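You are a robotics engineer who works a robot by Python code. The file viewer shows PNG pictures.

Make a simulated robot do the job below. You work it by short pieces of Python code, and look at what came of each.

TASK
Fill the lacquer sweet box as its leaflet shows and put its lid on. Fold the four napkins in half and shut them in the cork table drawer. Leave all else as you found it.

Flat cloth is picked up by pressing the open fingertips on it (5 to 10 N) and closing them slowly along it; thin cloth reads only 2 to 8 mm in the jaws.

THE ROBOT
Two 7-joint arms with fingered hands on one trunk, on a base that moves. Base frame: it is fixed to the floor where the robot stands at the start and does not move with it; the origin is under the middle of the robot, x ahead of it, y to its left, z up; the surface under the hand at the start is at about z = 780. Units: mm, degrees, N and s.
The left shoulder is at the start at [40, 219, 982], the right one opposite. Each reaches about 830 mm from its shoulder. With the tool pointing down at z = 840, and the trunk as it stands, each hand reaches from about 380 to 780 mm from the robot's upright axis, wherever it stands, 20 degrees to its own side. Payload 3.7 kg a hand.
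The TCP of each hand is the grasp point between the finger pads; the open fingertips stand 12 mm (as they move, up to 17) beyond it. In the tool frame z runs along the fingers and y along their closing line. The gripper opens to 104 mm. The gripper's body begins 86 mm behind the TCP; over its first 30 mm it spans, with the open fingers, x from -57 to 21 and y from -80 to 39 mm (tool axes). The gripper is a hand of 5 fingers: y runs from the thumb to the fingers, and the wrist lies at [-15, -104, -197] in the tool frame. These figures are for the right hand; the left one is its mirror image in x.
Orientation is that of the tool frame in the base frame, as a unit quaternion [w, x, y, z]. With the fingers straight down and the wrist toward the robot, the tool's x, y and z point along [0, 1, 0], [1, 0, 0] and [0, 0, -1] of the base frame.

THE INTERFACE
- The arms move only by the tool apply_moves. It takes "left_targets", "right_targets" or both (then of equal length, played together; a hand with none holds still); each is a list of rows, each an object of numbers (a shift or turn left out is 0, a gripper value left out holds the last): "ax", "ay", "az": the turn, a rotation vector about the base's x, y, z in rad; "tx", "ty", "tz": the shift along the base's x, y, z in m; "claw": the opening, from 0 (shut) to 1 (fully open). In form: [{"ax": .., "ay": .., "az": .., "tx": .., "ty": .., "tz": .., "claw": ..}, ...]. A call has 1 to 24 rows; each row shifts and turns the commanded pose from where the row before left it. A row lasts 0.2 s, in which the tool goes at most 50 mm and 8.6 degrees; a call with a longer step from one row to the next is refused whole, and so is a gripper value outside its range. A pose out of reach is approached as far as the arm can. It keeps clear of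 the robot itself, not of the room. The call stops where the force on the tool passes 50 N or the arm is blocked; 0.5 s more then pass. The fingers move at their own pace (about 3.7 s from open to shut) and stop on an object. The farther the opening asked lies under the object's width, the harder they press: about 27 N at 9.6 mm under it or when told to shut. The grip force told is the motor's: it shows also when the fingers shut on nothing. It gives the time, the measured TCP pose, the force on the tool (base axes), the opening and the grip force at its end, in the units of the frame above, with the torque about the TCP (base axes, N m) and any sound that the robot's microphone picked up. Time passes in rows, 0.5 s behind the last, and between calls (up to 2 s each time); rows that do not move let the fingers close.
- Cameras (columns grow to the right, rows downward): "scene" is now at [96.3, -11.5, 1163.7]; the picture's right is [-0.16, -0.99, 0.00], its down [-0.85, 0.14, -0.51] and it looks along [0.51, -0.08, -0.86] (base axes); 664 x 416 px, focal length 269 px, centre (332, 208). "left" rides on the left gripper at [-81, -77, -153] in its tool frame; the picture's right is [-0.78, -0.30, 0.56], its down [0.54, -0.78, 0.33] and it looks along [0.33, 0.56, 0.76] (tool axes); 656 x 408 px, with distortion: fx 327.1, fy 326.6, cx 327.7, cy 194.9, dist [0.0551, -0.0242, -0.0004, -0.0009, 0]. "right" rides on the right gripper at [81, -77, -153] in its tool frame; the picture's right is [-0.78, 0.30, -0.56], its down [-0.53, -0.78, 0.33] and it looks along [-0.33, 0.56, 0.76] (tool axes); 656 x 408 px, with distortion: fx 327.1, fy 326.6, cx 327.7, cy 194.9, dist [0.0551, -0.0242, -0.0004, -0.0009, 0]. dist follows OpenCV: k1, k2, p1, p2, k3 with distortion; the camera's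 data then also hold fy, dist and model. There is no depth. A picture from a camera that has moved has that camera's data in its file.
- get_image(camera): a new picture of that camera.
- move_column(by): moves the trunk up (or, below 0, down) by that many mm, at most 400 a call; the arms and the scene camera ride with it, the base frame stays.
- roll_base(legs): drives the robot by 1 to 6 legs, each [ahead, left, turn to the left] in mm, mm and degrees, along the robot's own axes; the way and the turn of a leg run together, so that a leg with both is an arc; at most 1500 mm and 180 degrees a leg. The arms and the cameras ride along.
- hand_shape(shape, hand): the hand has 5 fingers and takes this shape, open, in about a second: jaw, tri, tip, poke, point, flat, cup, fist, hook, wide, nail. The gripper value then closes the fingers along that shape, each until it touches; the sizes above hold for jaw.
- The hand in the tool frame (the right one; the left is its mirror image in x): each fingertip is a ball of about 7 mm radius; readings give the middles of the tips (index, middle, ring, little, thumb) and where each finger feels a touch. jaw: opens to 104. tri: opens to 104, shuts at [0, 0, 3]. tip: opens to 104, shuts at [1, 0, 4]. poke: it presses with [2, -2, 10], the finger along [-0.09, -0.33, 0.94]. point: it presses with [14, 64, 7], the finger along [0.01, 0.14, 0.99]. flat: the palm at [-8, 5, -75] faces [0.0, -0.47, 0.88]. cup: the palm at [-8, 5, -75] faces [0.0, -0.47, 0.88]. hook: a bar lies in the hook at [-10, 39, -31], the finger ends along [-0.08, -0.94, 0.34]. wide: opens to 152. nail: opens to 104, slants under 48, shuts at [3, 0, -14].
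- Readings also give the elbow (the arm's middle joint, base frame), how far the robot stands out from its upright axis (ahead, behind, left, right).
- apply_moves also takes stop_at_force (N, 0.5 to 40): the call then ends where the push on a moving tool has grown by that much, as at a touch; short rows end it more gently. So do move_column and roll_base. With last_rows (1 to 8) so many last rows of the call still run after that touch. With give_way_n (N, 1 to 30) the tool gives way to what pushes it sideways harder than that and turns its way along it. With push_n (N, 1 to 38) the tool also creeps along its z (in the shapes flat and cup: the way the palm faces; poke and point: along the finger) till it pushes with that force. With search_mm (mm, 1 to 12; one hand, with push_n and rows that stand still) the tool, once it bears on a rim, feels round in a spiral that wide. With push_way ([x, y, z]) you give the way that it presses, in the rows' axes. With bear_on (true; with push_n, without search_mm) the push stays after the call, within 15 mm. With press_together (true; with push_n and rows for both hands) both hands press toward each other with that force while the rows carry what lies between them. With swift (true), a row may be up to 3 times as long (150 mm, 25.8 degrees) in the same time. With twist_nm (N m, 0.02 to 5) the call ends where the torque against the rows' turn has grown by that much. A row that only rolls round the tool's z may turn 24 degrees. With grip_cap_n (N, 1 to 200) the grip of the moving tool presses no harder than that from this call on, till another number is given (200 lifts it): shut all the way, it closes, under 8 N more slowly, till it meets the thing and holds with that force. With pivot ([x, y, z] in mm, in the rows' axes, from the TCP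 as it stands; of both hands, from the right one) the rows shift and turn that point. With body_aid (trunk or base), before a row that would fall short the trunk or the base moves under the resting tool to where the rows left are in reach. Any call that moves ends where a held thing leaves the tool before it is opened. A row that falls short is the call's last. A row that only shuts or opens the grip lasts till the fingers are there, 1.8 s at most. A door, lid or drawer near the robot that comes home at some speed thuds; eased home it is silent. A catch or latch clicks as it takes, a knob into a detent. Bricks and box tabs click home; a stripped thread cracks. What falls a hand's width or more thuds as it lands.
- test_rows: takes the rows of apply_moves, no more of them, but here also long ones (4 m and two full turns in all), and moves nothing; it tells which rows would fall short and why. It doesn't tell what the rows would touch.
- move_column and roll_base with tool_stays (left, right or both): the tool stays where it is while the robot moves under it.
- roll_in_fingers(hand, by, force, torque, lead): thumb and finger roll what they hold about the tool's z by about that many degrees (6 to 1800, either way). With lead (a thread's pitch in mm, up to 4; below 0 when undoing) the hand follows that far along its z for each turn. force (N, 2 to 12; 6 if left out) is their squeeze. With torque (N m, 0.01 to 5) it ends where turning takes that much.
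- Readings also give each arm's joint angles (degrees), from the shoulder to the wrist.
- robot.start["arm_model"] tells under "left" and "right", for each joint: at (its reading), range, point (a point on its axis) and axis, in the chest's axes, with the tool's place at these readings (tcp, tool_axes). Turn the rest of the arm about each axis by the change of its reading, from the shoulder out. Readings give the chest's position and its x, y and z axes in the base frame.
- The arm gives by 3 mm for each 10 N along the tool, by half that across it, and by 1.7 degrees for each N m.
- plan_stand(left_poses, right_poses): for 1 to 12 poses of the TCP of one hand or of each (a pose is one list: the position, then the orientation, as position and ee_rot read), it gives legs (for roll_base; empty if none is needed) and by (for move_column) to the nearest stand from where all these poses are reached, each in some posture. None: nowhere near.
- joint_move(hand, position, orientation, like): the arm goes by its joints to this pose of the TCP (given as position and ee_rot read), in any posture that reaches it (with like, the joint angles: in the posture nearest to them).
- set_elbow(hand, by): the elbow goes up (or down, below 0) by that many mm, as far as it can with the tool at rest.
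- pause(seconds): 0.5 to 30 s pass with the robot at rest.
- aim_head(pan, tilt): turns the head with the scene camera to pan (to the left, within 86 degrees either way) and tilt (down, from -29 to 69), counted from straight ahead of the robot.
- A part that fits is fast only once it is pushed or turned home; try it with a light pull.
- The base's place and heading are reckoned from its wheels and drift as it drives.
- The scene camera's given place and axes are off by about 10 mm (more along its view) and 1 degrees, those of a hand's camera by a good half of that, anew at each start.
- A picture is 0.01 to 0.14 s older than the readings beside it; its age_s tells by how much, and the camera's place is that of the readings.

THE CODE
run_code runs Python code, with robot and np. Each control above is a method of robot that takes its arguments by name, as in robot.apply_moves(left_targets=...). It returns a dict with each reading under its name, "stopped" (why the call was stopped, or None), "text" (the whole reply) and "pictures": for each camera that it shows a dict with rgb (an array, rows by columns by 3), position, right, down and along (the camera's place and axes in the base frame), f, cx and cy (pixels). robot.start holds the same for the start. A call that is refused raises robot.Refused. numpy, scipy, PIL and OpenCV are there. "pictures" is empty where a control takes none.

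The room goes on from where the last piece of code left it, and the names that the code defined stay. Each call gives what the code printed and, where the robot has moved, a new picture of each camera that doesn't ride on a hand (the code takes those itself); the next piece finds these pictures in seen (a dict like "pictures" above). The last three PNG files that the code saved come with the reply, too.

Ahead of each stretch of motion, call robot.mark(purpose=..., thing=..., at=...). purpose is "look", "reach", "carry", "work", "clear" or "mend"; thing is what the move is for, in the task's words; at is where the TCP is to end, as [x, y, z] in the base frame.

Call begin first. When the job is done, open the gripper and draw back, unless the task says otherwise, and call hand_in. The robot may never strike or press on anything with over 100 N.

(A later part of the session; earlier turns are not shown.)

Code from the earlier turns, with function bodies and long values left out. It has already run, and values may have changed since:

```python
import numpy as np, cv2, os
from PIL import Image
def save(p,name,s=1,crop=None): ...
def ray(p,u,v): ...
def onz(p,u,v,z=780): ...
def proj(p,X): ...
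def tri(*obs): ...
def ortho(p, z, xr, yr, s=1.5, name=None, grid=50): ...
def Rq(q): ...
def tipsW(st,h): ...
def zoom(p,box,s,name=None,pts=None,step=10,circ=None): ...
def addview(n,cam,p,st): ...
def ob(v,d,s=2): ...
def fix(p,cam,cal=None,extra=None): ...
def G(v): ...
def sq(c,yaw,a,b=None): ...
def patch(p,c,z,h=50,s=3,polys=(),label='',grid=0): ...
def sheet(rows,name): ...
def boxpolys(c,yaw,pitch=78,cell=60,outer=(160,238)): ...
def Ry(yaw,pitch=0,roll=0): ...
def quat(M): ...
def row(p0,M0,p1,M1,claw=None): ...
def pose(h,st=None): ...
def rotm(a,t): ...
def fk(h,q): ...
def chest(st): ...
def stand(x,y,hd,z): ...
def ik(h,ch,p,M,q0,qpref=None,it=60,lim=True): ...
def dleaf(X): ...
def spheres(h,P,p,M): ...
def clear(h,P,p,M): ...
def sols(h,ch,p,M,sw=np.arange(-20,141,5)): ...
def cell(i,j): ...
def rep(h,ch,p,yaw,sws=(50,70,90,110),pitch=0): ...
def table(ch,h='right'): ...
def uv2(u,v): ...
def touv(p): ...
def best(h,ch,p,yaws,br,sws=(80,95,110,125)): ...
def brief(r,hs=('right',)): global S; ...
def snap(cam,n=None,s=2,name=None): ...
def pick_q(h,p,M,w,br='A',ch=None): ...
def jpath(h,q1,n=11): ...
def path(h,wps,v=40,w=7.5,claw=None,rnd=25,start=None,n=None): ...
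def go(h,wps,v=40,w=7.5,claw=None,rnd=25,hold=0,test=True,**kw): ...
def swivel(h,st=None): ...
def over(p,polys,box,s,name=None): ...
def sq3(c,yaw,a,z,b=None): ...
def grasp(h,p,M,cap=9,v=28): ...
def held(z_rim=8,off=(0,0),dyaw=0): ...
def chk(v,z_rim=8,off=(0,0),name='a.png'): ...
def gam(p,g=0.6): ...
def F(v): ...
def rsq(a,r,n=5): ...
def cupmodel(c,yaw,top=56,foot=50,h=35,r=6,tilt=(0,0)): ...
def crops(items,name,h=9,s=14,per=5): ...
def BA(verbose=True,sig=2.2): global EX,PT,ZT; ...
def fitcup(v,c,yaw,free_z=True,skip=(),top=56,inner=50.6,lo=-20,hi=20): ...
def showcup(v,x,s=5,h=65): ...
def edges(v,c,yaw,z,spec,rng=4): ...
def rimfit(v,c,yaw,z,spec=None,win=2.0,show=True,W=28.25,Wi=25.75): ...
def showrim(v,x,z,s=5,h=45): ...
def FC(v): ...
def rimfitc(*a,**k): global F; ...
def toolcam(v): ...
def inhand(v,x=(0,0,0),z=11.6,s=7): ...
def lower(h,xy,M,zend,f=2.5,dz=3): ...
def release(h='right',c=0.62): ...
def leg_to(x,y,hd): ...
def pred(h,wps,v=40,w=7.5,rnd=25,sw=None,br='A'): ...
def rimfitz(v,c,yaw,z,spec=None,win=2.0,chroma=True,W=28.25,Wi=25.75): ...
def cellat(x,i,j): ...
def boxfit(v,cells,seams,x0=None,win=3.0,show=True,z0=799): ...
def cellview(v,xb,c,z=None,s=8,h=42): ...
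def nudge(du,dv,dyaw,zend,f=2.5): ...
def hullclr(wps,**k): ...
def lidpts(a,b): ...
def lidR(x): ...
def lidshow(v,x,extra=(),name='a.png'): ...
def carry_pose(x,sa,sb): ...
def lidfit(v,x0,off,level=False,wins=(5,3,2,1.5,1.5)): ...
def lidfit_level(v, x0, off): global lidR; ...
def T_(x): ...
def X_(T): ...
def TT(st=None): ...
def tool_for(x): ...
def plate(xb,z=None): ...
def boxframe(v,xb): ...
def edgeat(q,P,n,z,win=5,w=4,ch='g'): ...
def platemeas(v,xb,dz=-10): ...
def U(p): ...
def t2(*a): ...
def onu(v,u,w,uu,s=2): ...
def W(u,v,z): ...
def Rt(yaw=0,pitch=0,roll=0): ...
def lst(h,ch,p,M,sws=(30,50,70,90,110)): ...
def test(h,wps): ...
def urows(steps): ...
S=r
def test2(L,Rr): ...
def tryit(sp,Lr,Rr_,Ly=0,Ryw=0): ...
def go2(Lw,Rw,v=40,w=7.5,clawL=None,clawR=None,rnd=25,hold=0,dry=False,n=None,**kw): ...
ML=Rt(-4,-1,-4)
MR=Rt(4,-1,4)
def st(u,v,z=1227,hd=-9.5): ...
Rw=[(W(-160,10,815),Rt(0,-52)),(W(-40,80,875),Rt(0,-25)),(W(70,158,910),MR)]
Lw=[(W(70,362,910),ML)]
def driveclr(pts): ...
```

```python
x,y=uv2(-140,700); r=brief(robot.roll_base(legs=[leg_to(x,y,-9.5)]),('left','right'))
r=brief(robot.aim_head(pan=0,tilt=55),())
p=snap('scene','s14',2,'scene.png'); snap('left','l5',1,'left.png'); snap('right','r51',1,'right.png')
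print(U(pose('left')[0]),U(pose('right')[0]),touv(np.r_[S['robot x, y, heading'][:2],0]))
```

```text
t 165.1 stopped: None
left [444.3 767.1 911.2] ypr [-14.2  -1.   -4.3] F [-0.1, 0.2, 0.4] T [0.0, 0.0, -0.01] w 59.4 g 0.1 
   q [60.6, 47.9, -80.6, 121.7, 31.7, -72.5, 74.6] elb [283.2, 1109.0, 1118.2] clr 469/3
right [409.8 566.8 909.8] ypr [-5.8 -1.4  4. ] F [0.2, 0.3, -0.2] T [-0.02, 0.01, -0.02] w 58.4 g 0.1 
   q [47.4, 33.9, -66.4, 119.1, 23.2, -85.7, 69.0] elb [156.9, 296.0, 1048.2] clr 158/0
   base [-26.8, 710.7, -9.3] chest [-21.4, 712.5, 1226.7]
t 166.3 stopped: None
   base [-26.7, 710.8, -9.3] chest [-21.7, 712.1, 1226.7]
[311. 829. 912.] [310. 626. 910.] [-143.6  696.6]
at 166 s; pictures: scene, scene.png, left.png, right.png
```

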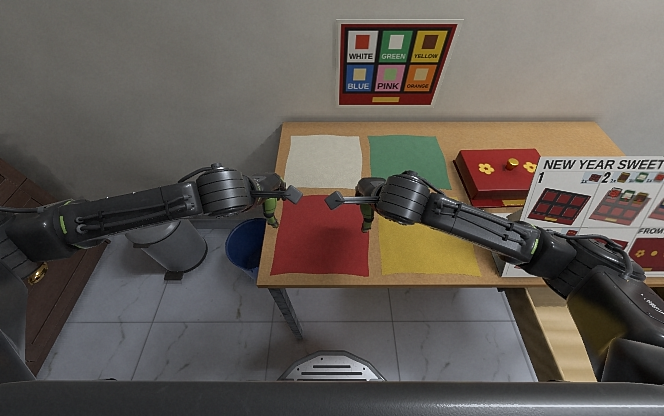

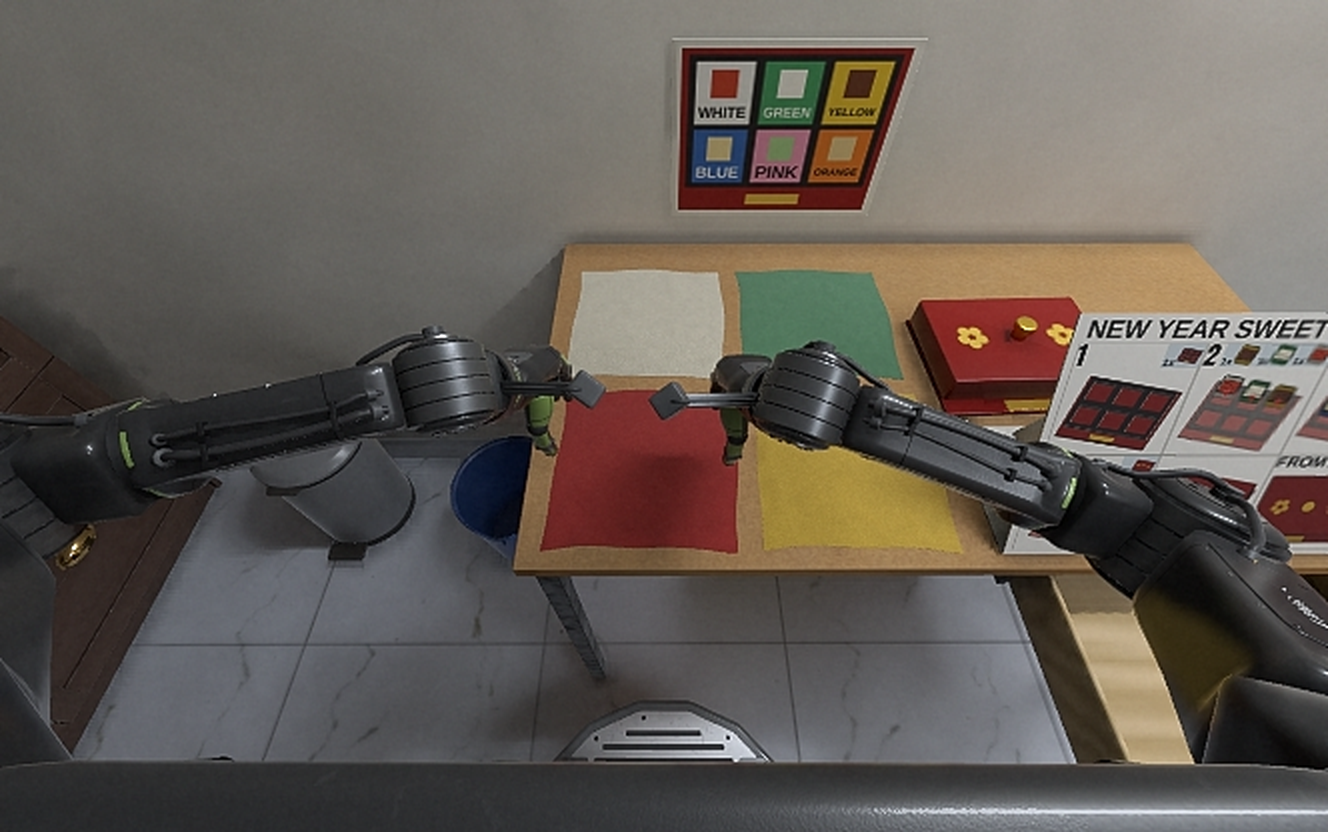

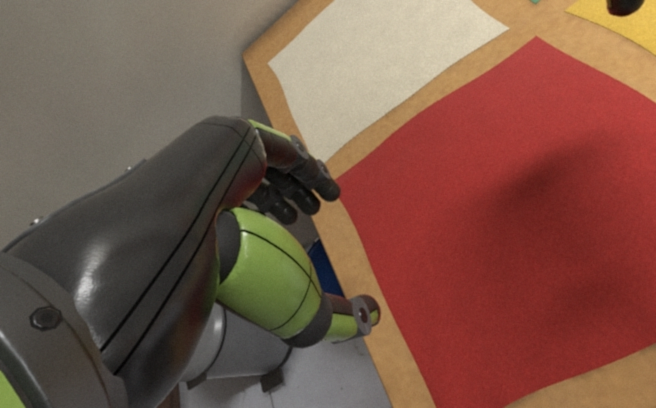

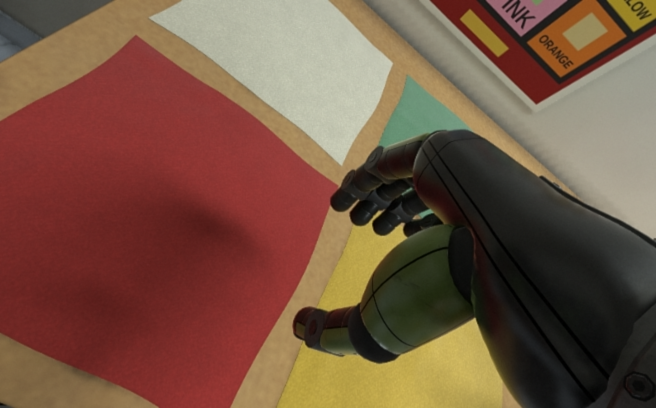

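```python
def orthoT(view,z,ur,vr,s=1.5,grid=50,marks=()):
    p=F(view) if isinstance(view,str) else view
    us=np.arange(ur[1],ur[0],-1/s); vs=np.arange(vr[1],vr[0],-1/s); Vv,Uu=np.meshgrid(vs,us)
    o=np.array(uv2(0,0)); eu=np.array(uv2(1,0))-o; ev=np.array(uv2(0,1))-o
    XY=o+Uu.reshape(-1,1)*eu+Vv.reshape(-1,1)*ev; P=np.c_[XY,np.full(len(XY),z)]
    uv=proj(p,P).astype(np.float32); d=P-np.array(p['position']); uv[(d@np.array(p['along']))/np.linalg.norm(d,axis=1)<0.5]=-100
    im=np.ascontiguousarray(cv2.remap(np.asarray(p['rgb']).astype(np.uint8),uv[:,0].reshape(Uu.shape),uv[:,1].reshape(Uu.shape),cv2.INTER_CUBIC))
    if grid:
        ov=im.copy()
        for u in np.arange(np.ceil(ur[0]/grid)*grid,ur[1],grid):
            r_=int(round((ur[1]-u)*s)); cv2.line(ov,(0,r_),(im.shape[1],r_),(0,255,255),1)
            for I in (im,ov): cv2.putText(I,str(int(u)),(2,r_-2),0,0.4,(0,255,255),1)
        for v in np.arange(np.ceil(vr[0]/grid)*grid,vr[1],grid):
            c=int(round((vr[1]-v)*s)); cv2.line(ov,(c,0),(c,im.shape[0]),(0,255,255),1)
            for I in (im,ov): cv2.putText(I,str(int(v)),(c+2,12),0,0.4,(0,255,255),1)
        im=cv2.addWeighted(im,0.7,ov,0.3,0)
    for u,v in marks: cv2.drawMarker(im,(int(round((vr[1]-v)*s)),int(round((ur[1]-u)*s))),(255,255,255),0,10,1)
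    return im
def trio(views,z,ur,vr,s=1.5,name='o.png',**k):
    Image.fromarray(np.hstack([orthoT(v,z,ur,vr,s,**k) for v in views])).save(name)
trio(['l5','s14','r51'],783,(160,520),(560,910),1.5,marks=[(329,630),(329,833)])
def extent(view,col,z,ur,vr,vs):
    im=orthoT(view,z,ur,vr,2,0).astype(float); Rr,G,B=im[...,0],im[...,1],im[...,2]
    m={'red':(G/(Rr+1)<0.55)&(Rr>70),'yellow':(B/(G+1)<0.5)&(G/(Rr+1)>0.78)&(Rr>90),'green':(G/(Rr+1)>1.1)&(G>70),'white':(B/(Rr+1)>0.78)&(Rr>110)}[col]
    m=cv2.morphologyEx(m.astype(np.uint8),cv2.MORPH_OPEN,np.ones((5,5),np.uint8)); n,lab,stt,_=cv2.connectedComponentsWithStats(m); m=lab==1+stt[1:,4].argmax()
    o=[]
    for v in vs:
        k=np.where(m[:,int((vr[1]-v)*2)])[0]; o.append((v,ur[1]-k.max()/2,ur[1]-k.min()/2) if len(k) else None)
    k=np.where(m[m.shape[0]//2])[0]
    print(view,o,'mid row v',(vr[1]-k.max()/2,vr[1]-k.min()/2) if len(k) else None)
for vw in ['l5','s14','r51']: extent(vw,'red',783,(180,480),(580,890),[620,632,680,730,780,832,845])
```

```text
l5 [(620, np.float64(313.5), np.float64(339.5)), (632, np.float64(300.0), np.float64(337.0)), (680, np.float64(246.5), np.float64(393.0)), (730, np.float64(210.0), np.float64(440.0)), (780, np.float64(212.0), np.float64(444.5)), (832, np.float64(217.5), np.float64(443.5)), (845, np.float64(222.5), np.float64(424.5))] mid row v (np.float64(613.5), np.float64(850.5))
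s14 [(620, np.float64(212.5), np.float64(391.0)), (632, np.float64(214.0), np.float64(398.0)), (680, np.float64(216.5), np.float64(386.0)), (730, np.float64(216.0), np.float64(382.0)), (780, np.float64(217.5), np.float64(407.0)), (832, np.float64(214.5), np.float64(381.5)), (845, np.float64(211.5), np.float64(365.0))] mid row v (np.float64(600.0), np.float64(843.5))
r51 [(620, np.float64(224.5), np.float64(336.0)), (632, np.float64(220.0), np.float64(349.0)), (680, np.float64(218.0), np.float64(359.0)), (730, np.float64(217.0), np.float64(359.5)), (780, np.float64(250.5), np.float64(334.0)), None, None] mid row v (np.float64(619.5), np.float64(799.0))
at 166 s; pictures: o.png
```

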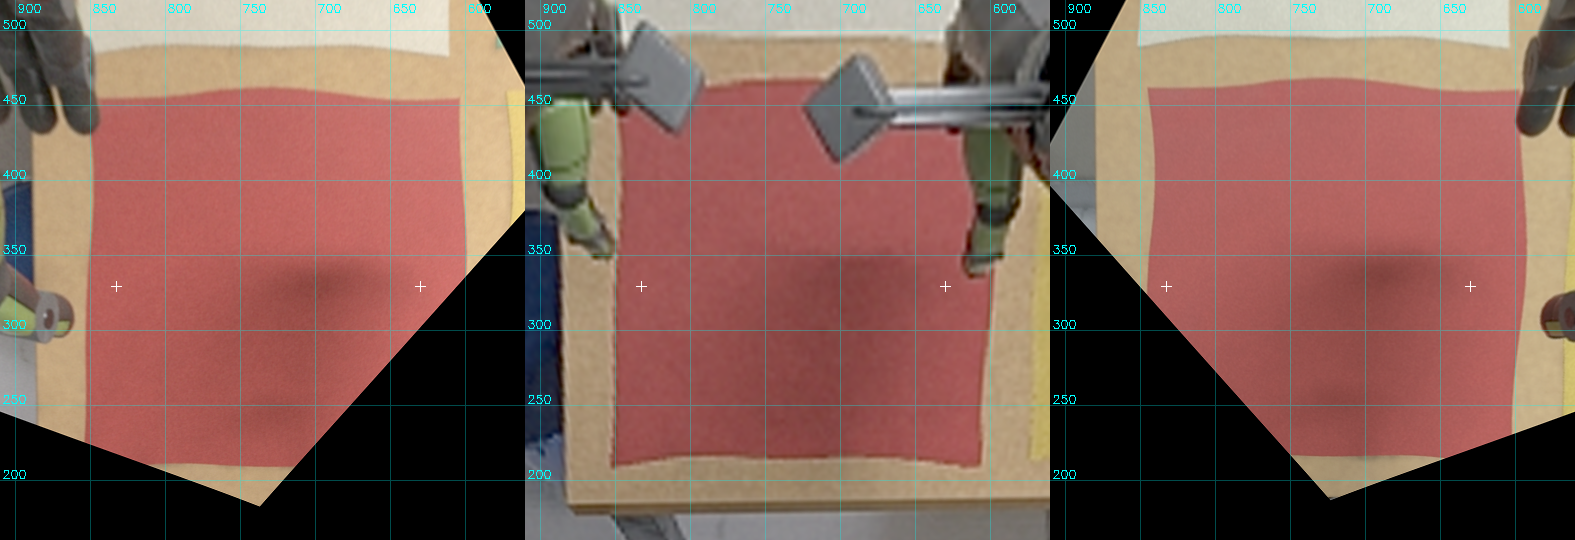

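```python
def tips(h,M=None,p=None):
    T=np.array(S[h+'_fingertips']); p0,M0=pose(h); M=M0 if M is None else M; p=p0 if p is None else p
    Q=p+T@M.T; return np.array([np.r_[touv(q),q[2]-7] for q in Q]).round(1)
print(S['left_fingertips'],S['right_fingertips'])
for pit in (-1,-2,-3):
    print(pit,tips('left',Rt(-4,pit,-4),W(0,0,0))[:,2],tips('right',Rt(4,pit,4),W(0,0,0))[:,2])
print(tips('right',Rt(4,-2,4),W(0,0,0)))
```

```text
[[-6.3, 36.6, 4.0], [11.3, 36.8, 4.2], [27.2, 38.0, -0.5], [41.4, 39.7, -11.8], [-0.3, -38.4, 3.4]] [[5.7, 36.8, 4.2], [-11.1, 36.4, 3.4], [-27.0, 37.4, 0.7], [-41.5, 39.7, -12.1], [-1.0, -38.4, 3.1]]
-1 [ -9.9 -11.3  -7.7   2.6 -11. ] [-10.1 -10.5  -8.9   2.9 -10.8]
-2 [ -9.3 -10.7  -7.1   3.3 -11.7] [ -9.5  -9.9  -8.3   3.6 -11.5]
-3 [ -8.6 -10.   -6.4   3.9 -12.4] [ -8.9  -9.3  -7.6   4.2 -12.2]
[[ 36.4   8.5  -9.5]
 [ 37.2  -8.3  -9.9]
 [ 39.3 -24.2  -8.3]
 [ 42.2 -39.4   3.6]
 [-38.1  -3.4 -11.5]]
at 166 s; pictures: none, as the robot has not moved
```

```python
ML=Rt(-4,-0.6,-4); MR=Rt(4,-0.6,4)
go2([(W(331,826,850),ML),(W(331,826,804),ML)],[(W(337,620,850),MR),(W(337,620,804),MR)],v=30)
robot.mark(purpose='work',thing='red napkin',at=W(337,620,795).tolist())
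still=lambda n:[dict(tx=0.0) for _ in range(n)]
r=brief(robot.apply_moves(left_targets=still(5),right_targets=still(5),push_n=7),('left','right'))
snap('left','l6',1,'left.png'); snap('right','r52',1,'right.png')
print(U(pose('left')[0]),U(pose('right')[0]))
```

```text
rows 5 min cam dist 76 every row is in reach
t 168.1 stopped: None
left [462.7 760.1 803.6] ypr [-13.5  -0.8  -4.3] F [-0.1, 0.3, -0.2] T [-0.04, -0.03, -0.01] w 59.4 g 0.1 
   q [51.3, 41.9, -85.2, 105.5, 19.7, -59.9, 77.1] elb [275.0, 1084.0, 1073.1] clr 451/3
right [435.3 555.6 803.9] ypr [-5.3 -0.5  3.9] F [0.1, 0.3, 0.0] T [-0.04, 0.0, -0.02] w 58.4 g 0.1 
   q [40.8, 31.8, -70.5, 101.9, 16.1, -67.9, 67.3] elb [140.0, 310.0, 1020.0] clr 158/1
   left joints allow a turn about the tool's z of : [40.0, -130.0]
   right joints allow a turn about the tool's z of : [80.0, -50.0]
   base [-26.7, 710.8, -9.3] chest [-21.5, 711.9, 1226.6]
t 169.6 stopped: None
left [462.8 758.5 791.8] ypr [-13.5  -0.8  -4.3] F [-0.2, 0.4, 4.6] T [0.07, 0.09, 0.0] w 59.8 g 0.0 
   q [50.1, 40.9, -85.3, 103.3, 18.6, -58.5, 77.3] elb [274.0, 1079.8, 1066.0] clr 448/3
right [436.6 555.  795.2] ypr [-5.4 -1.   3.7] F [-0.3, -1.1, 6.5] T [-0.13, -0.1, -0.09] w 60.5 g 0.1 
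   q [40.0, 31.3, -70.6, 100.3, 14.7, -66.5, 67.6] elb [139.2, 313.0, 1015.7] clr 159/1
   left_mean force : [0.04, 0.22, 1.53]
   left_touch : [None, [15.3, 36.7, 12.4], None, None, None]
   right_mean force : [0.09, -0.22, 2.72]
   left joints allow a turn about the tool's z of : [40.0, -130.0]
   right joints allow a turn about the tool's z of : [140.0, -50.0]
   base [-26.7, 710.8, -9.3] chest [-23.1, 711.9, 1226.6]
[331. 824. 792.] [339. 619. 795.]
at 170 s; pictures: scene, left.png, right.png
```

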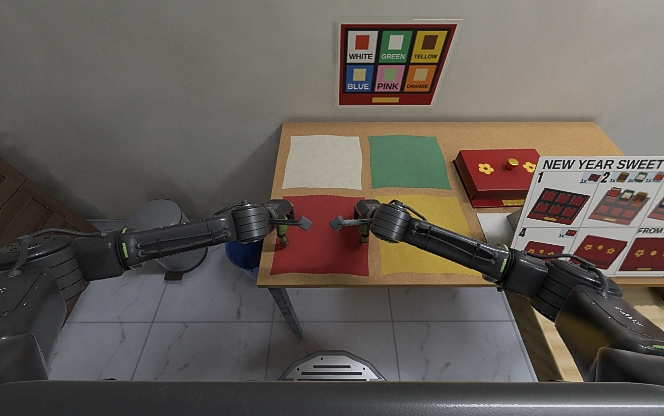

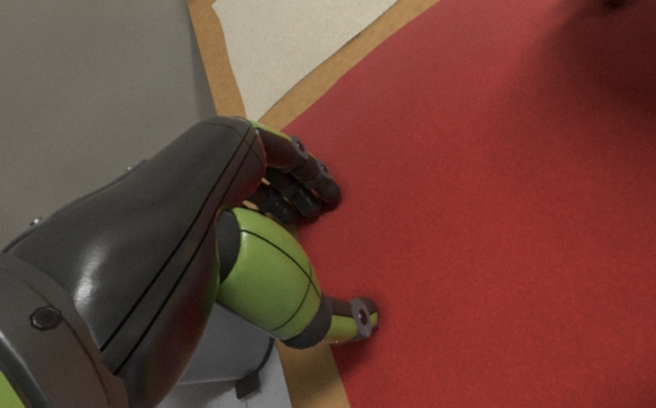

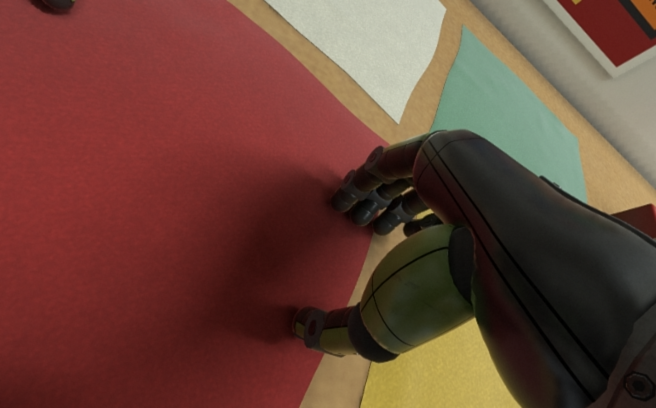

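```python
def closerows(c0=0.58,n=10): return still(2)+[dict(claw=float(max(0,c))) for c in np.linspace(c0,0,n+1)[1:]]+still(2)
r=brief(robot.apply_moves(left_targets=closerows(),right_targets=closerows(),push_n=7),('left','right'))
snap('left','l7',2,'left.png'); snap('right','r53',2,'right.png')
print(U(pose('left')[0]),U(pose('right')[0]),S['left_fingertips'],S['right_fingertips'])
```

```text
t 171.2 stopped: stopped in row 4 (right hand): the held thing left the tool; the commanded pose is now the measured one
left [465.2 758.7 791.3] ypr [-13.5  -1.3  -4.3] F [0.3, 0.0, 0.8] T [0.0, -0.02, -0.01] w 28.1 g 8.7 
   q [49.9, 40.8, -85.1, 103.2, 17.9, -58.4, 77.4] elb [274.0, 1080.0, 1065.1] clr 449/3
right [438.4 555.6 795.5] ypr [-5.2 -1.2  3.7] F [-0.6, -0.5, 2.9] T [-0.05, -0.03, -0.05] w 46.8 g 0.2 
   q [40.0, 31.2, -70.6, 100.2, 14.4, -66.4, 67.5] elb [139.2, 313.0, 1015.7] clr 158/1
   left_mean force : [-0.23, 0.46, 5.71]
   right_mean force : [0.34, -0.44, 5.72]
   left joints allow a turn about the tool's z of : [40.0, -130.0]
   right joints allow a turn about the tool's z of : [90.0, -50.0]
   stopped in row 4 (right hand) : the held thing left the tool; the commanded pose is now the measured one
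   base [-26.7, 710.8, -9.3] chest [-22.2, 712.0, 1226.7]
[334. 825. 791.] [341. 620. 796.] [[-6.6, 18.3, 3.4], [11.3, 21.0, 2.8], [27.2, 18.2, 0.6], [43.1, 19.7, -12.2], [-1.0, -12.9, 0.1]] [[6.1, 31.0, 3.7], [-11.0, 29.4, 4.1], [-26.9, 31.5, 0.5], [-41.3, 34.5, -11.8], [0.0, -32.4, 4.3]]
at 172 s; pictures: scene, left.png, right.png
```

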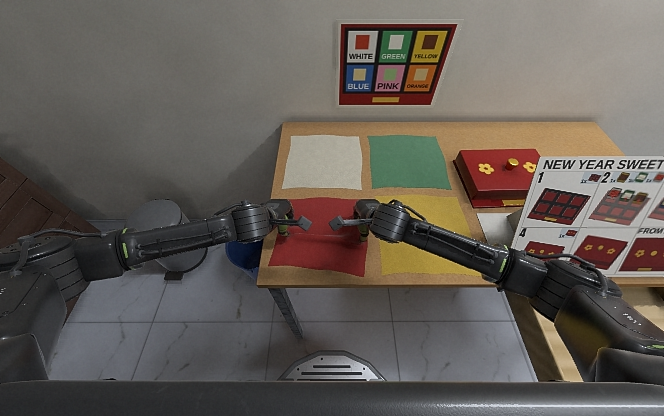

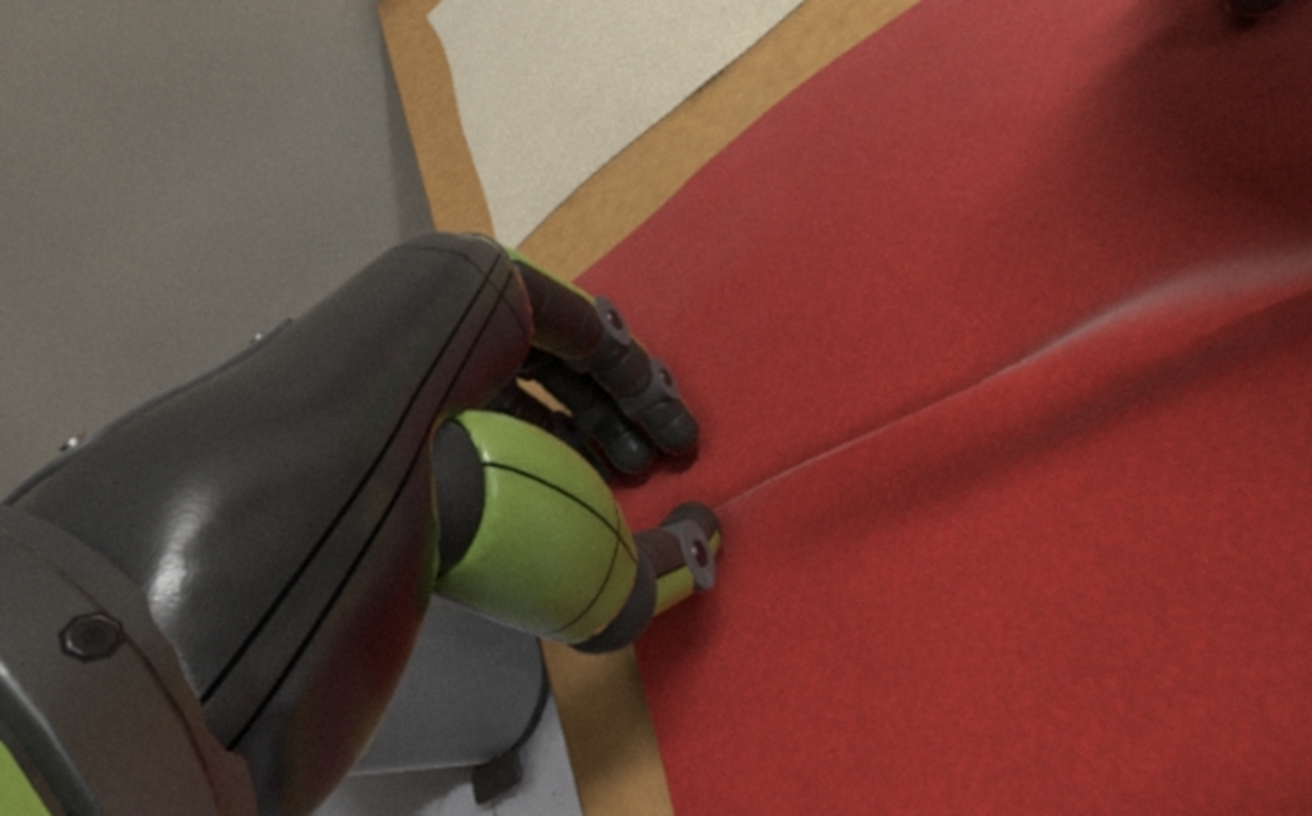

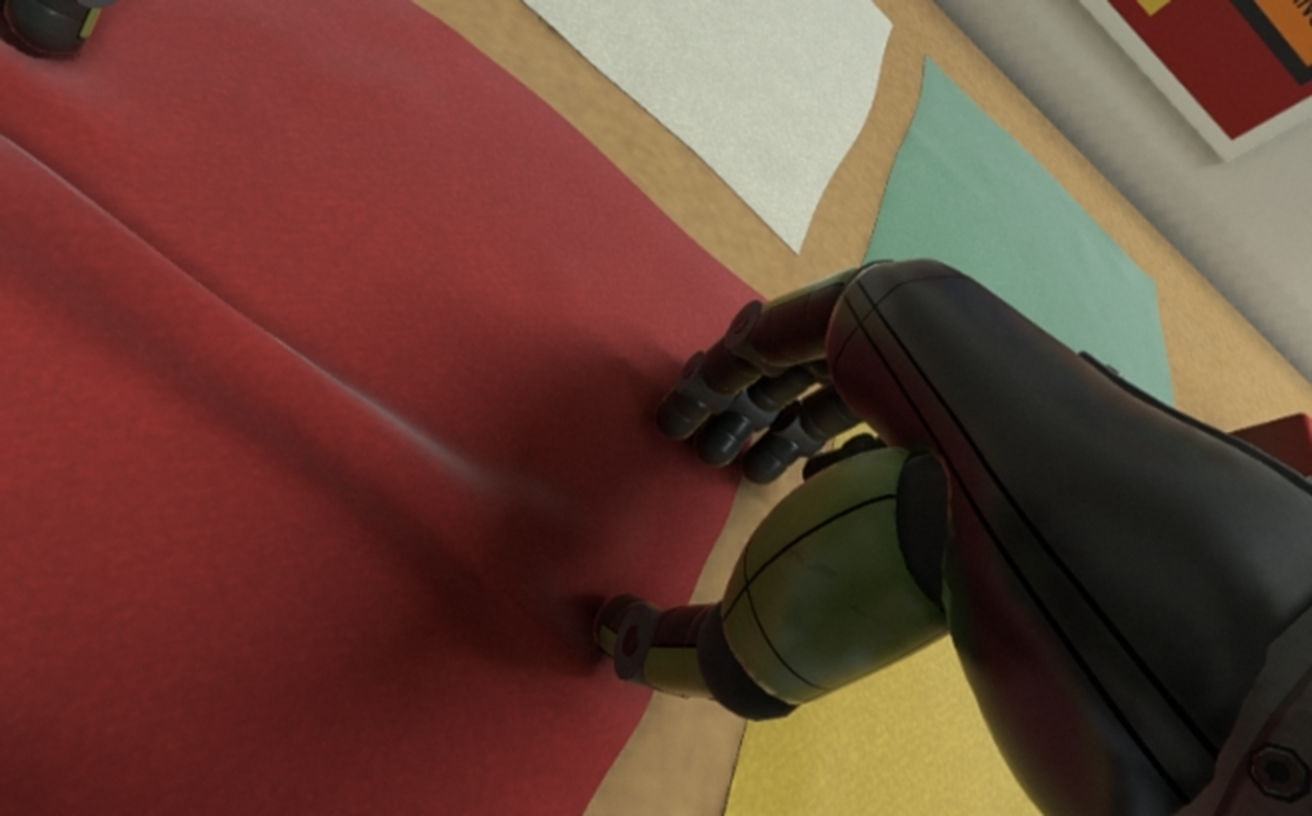

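```python
print(S['text'])
p=snap('scene','s15',0)
im=np.asarray(p['rgb'])[170:300,240:400]; Image.fromarray(cv2.resize(im,None,fx=6,fy=6,interpolation=cv2.INTER_CUBIC)).save('z.png')
trio(['l7','s15','r53'],783,(160,520),(560,910),1.5,marks=[(331,826),(337,620)])
```

```text
time: 171.2
left_position: [465.2, 758.7, 791.3]
left_ee_rot: [0.032, 0.785, 0.618, -0.022]
left_contact_force: [0.3, 0.0, 0.8]
left_mean force: [-0.23, 0.46, 5.71]
left_wrist_torque: [0.0, -0.02, -0.01]
left_width: 28.1
left_finger_force: 8.7
left_shape: jaw
left_fingertips: [[-6.6, 18.3, 3.4], [11.3, 21.0, 2.8], [27.2, 18.2, 0.6], [43.1, 19.7, -12.2], [-1.0, -12.9, 0.1]]
left_joint angles: [49.9, 40.8, -85.1, 103.2, 17.9, -58.4, 77.4]
left_elbow: [274.0, 1080.0, 1065.1]
right_position: [438.4, 555.6, 795.5]
right_ee_rot: [-0.014, 0.738, 0.674, 0.031]
right_contact_force: [-0.6, -0.5, 2.9]
right_mean force: [0.34, -0.44, 5.72]
right_wrist_torque: [-0.05, -0.03, -0.05]
right_width: 46.8
right_finger_force: 0.2
right_shape: jaw
right_fingertips: [[6.1, 31.0, 3.7], [-11.0, 29.4, 4.1], [-26.9, 31.5, 0.5], [-41.3, 34.5, -11.8], [0.0, -32.4, 4.3]]
right_joint angles: [40.0, 31.2, -70.6, 100.2, 14.4, -66.4, 67.5]
right_elbow: [139.2, 313.0, 1015.7]
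left joints allow a turn about the tool's z of: [40.0, -130.0]
right joints allow a turn about the tool's z of: [90.0, -50.0]
trunk travel left (down, up): [-464.0, 7.0]
robot x, y, heading: [-26.7, 710.8, -9.3]
stands out: [540.0, 290.0, 480.0, 440.0]
chest position: [-22.2, 712.0, 1226.7]
chest axes: [[0.9868, -0.1618, -0.0021], [0.1618, 0.9868, -0.0003], [0.0021, -0.0001, 1.0]]
head pan, tilt: [0.1, 55.1]
stopped in row 4 (right hand): the held thing left the tool; the commanded pose is now the measured one
at 172 s; pictures: z.png, o.png
```

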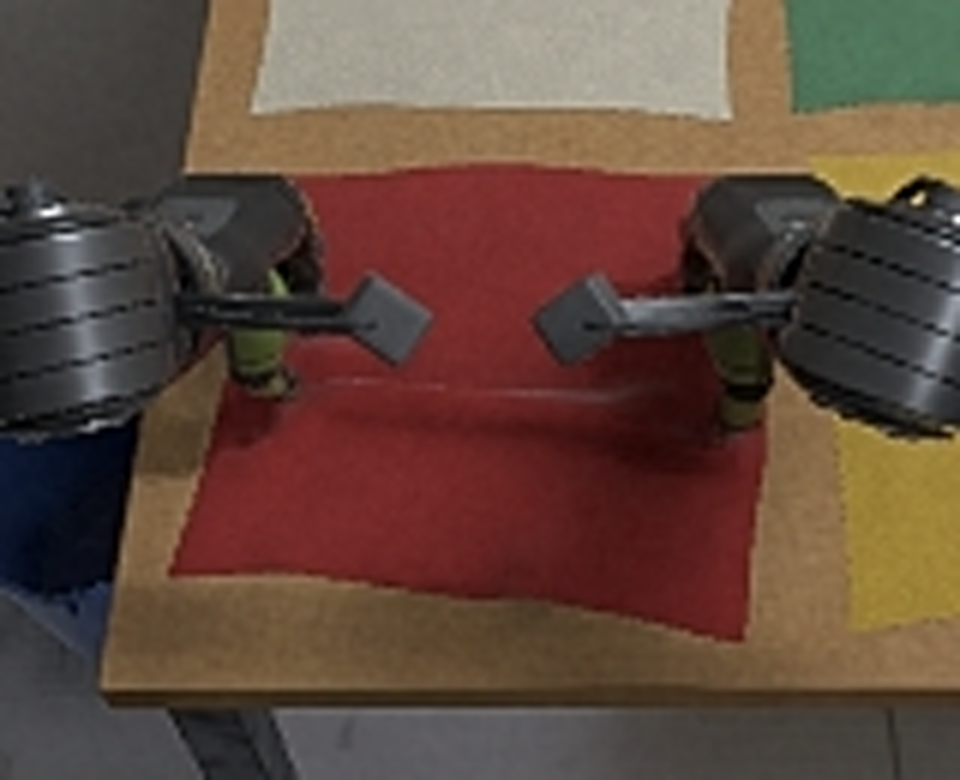

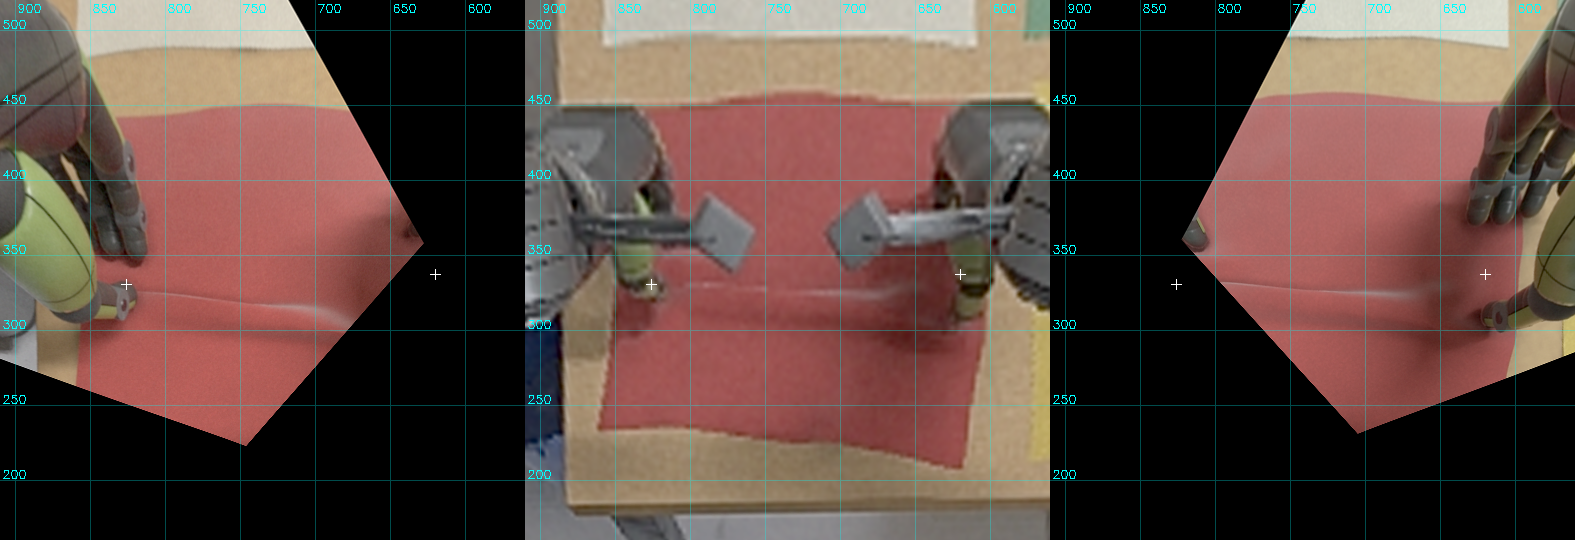

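```python
rows=still(2)+[dict(claw=0.0)]+still(10)
r=brief(robot.apply_moves(left_targets=rows,right_targets=rows,push_n=7),('left','right'))
snap('left','l8',2,'left.png'); snap('right','r54',2,'right.png'); snap('scene','s16',0)
print(U(pose('left')[0]),U(pose('right')[0]),S['left_fingertips'],S['right_fingertips'])
trio(['l8','s16','r54'],783,(160,520),(560,910),1.5,marks=[(331,826),(337,620)])
```

```text
t 178.3 stopped: None
left [463.9 755.4 791.1] ypr [-13.7  -1.5  -4.6] F [-2.3, -1.9, 7.3] T [-0.08, -0.05, -0.04] w 0.6 g 27.0 
   q [49.6, 40.5, -84.9, 102.9, 17.7, -57.9, 77.4] elb [273.1, 1079.0, 1063.8] clr 447/3
right [439.3 557.5 794.6] ypr [-5.2 -1.4  3.9] F [0.5, 1.2, 8.6] T [-0.08, 0.01, 0.0] w 0.0 g 27.0 
   q [39.9, 30.8, -70.5, 99.6, 14.3, -65.8, 67.4] elb [138.9, 315.0, 1014.8] clr 159/1
   left_mean force : [-0.67, -1.68, 6.8]
   right_mean force : [0.51, 1.01, 6.67]
   left joints allow a turn about the tool's z of : [40.0, -130.0]
   right joints allow a turn about the tool's z of : [90.0, -50.0]
   base [-26.7, 710.8, -9.3] chest [-23.7, 712.0, 1226.9]
[333. 822. 791.] [341. 622. 795.] [[-3.2, 8.9, 4.6], [11.2, 5.0, 1.1], [27.6, 1.8, -0.2], [42.7, 3.5, -12.0], [1.3, 4.7, -1.7]] [[5.2, 0.3, 3.0], [-10.6, -1.9, 3.0], [-27.3, 0.2, -0.2], [-42.2, 2.2, -11.6], [-0.3, -12.3, 2.2]]
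at 178 s; pictures: scene, left.png, right.png, o.png
```

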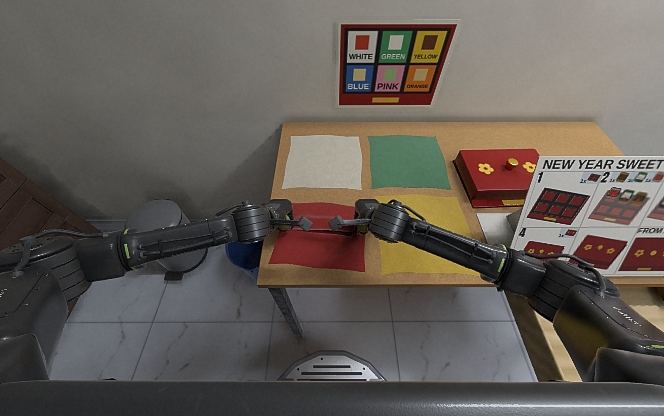

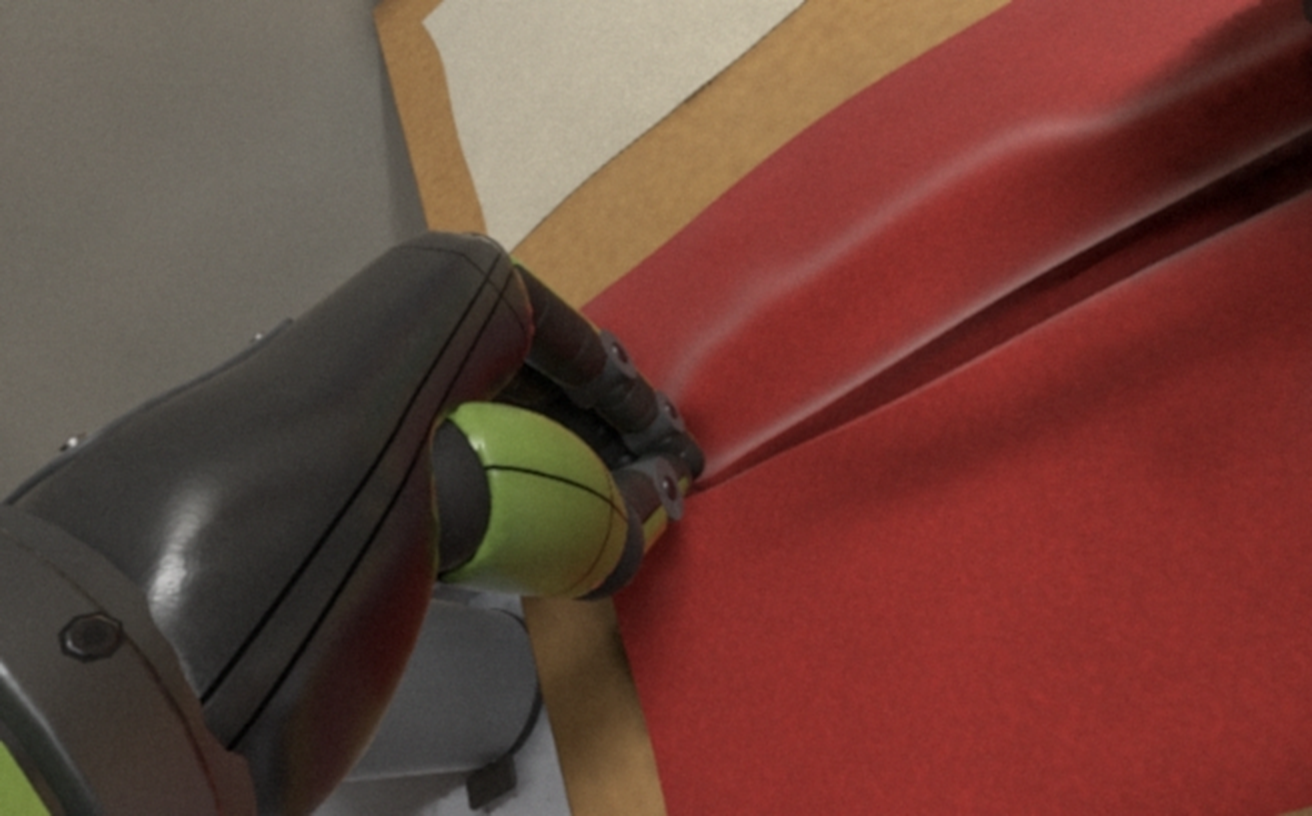

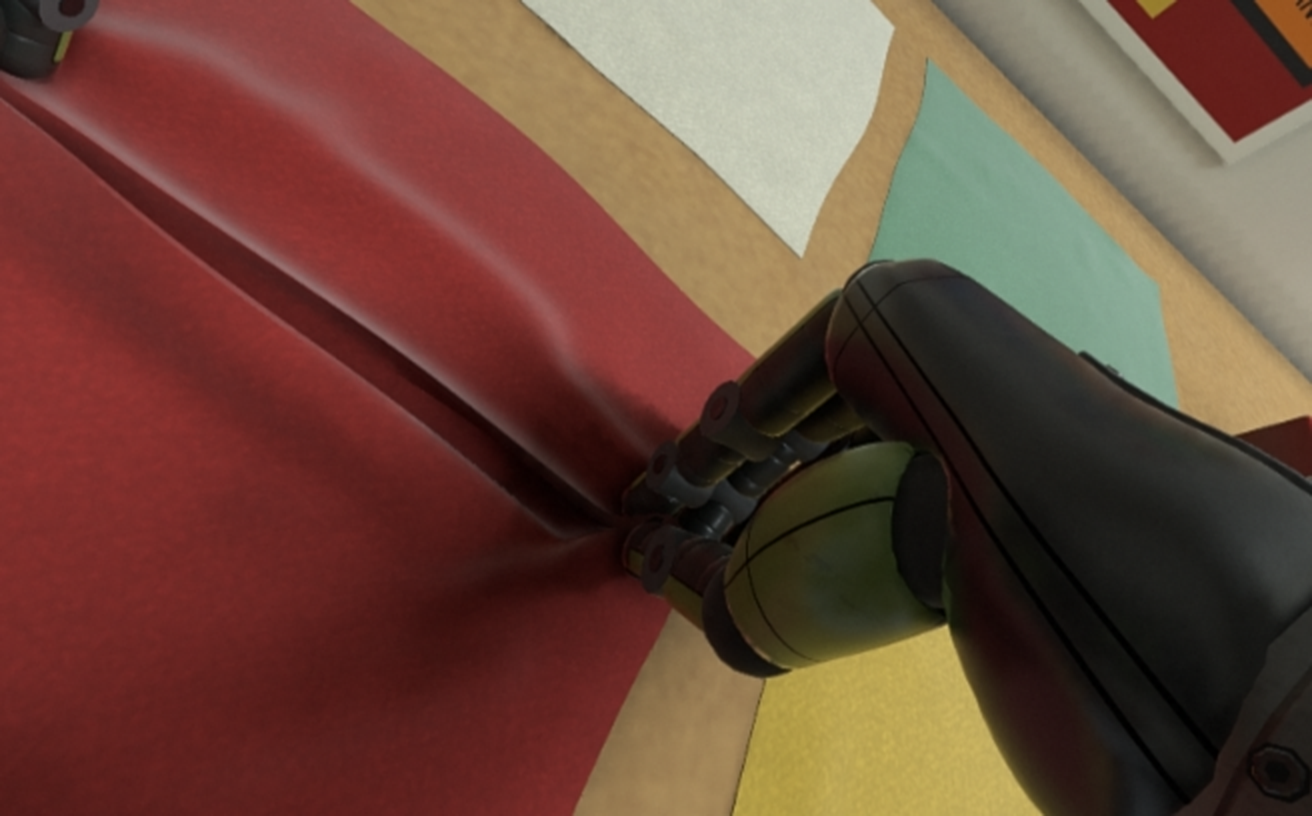

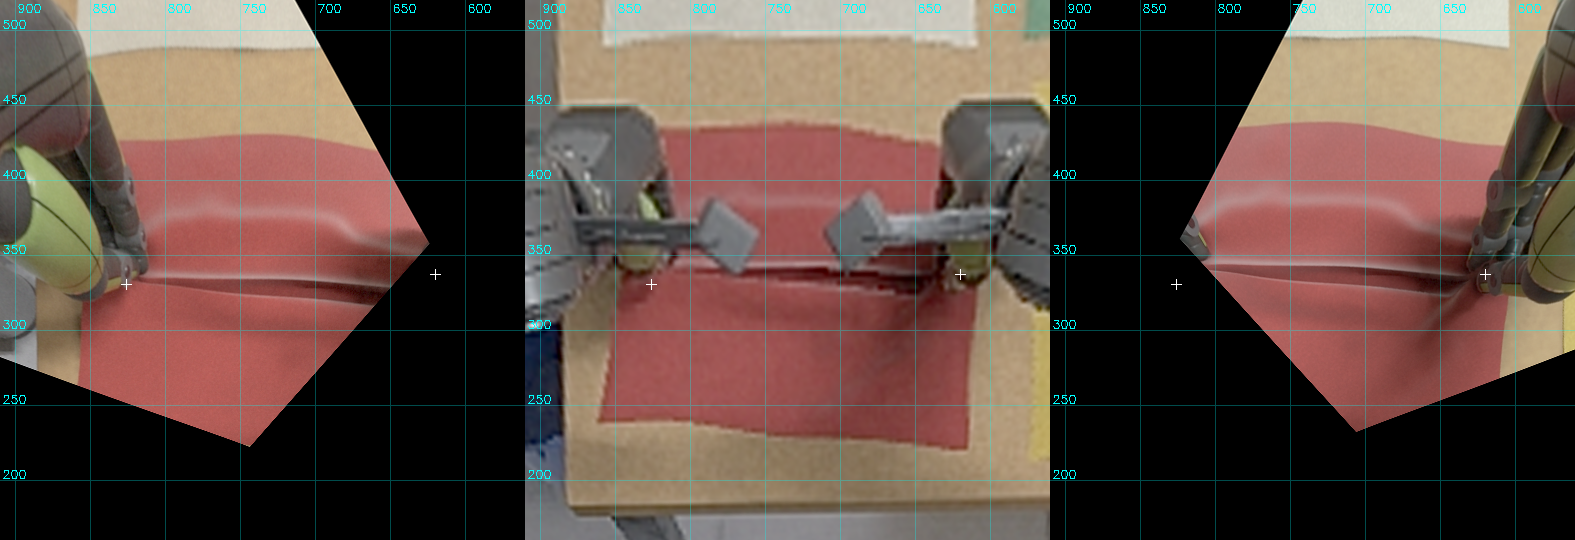

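```python
robot.mark(purpose='work',thing='red napkin (fold in half)',at=W(338,621,945).tolist())
pl,Ml=pose('left'); pr,Mr=pose('right')
go2([(W(333,825,945),ML)],[(W(338,620,947),MR)],v=18)
snap('left','l9',2,'left.png'); snap('right','r55',2,'right.png'); p=snap('scene','s17',0)
im=np.asarray(p['rgb'])[150:300,230:410]; Image.fromarray(cv2.resize(im,None,fx=6,fy=6,interpolation=cv2.INTER_CUBIC)).save('z.png')
print(S['left_fingertips'],S['right_fingertips'])
```

```text
rows 10 min cam dist 73 every row is in reach
t 180.7 stopped: None
left [464.6 760.  941.9] ypr [-13.4  -0.3  -3.9] F [-1.5, -5.0, -0.1] T [-0.08, -0.01, -0.06] w 0.6 g 26.8 
   q [64.3, 45.6, -77.4, 118.9, 37.8, -75.8, 71.4] elb [297.0, 1097.0, 1128.9] clr 461/3
right [434.  556.3 942.1] ypr [-5.3 -0.6  4.1] F [1.4, 5.5, -0.3] T [0.02, -0.03, -0.07] w 0.0 g 27.5 
   q [51.7, 33.3, -62.5, 116.0, 30.0, -86.6, 64.4] elb [172.0, 296.2, 1064.9] clr 154/0
   left joints allow a turn about the tool's z of : [220.0, -110.0]
   right joints allow a turn about the tool's z of : [110.0, -220.0]
   base [-26.7, 710.8, -9.3] chest [-21.4, 711.8, 1227.1]
[[-5.2, 6.4, 3.3], [11.2, 5.3, 2.2], [27.6, 1.8, -0.2], [42.7, 3.5, -12.0], [2.4, 5.3, -2.2]] [[6.0, 0.5, 2.9], [-10.6, -1.9, 3.0], [-27.3, 0.2, -0.2], [-42.2, 2.2, -11.6], [-0.2, -10.9, 1.8]]
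at 182 s; pictures: scene, left.png, right.png, z.png
```

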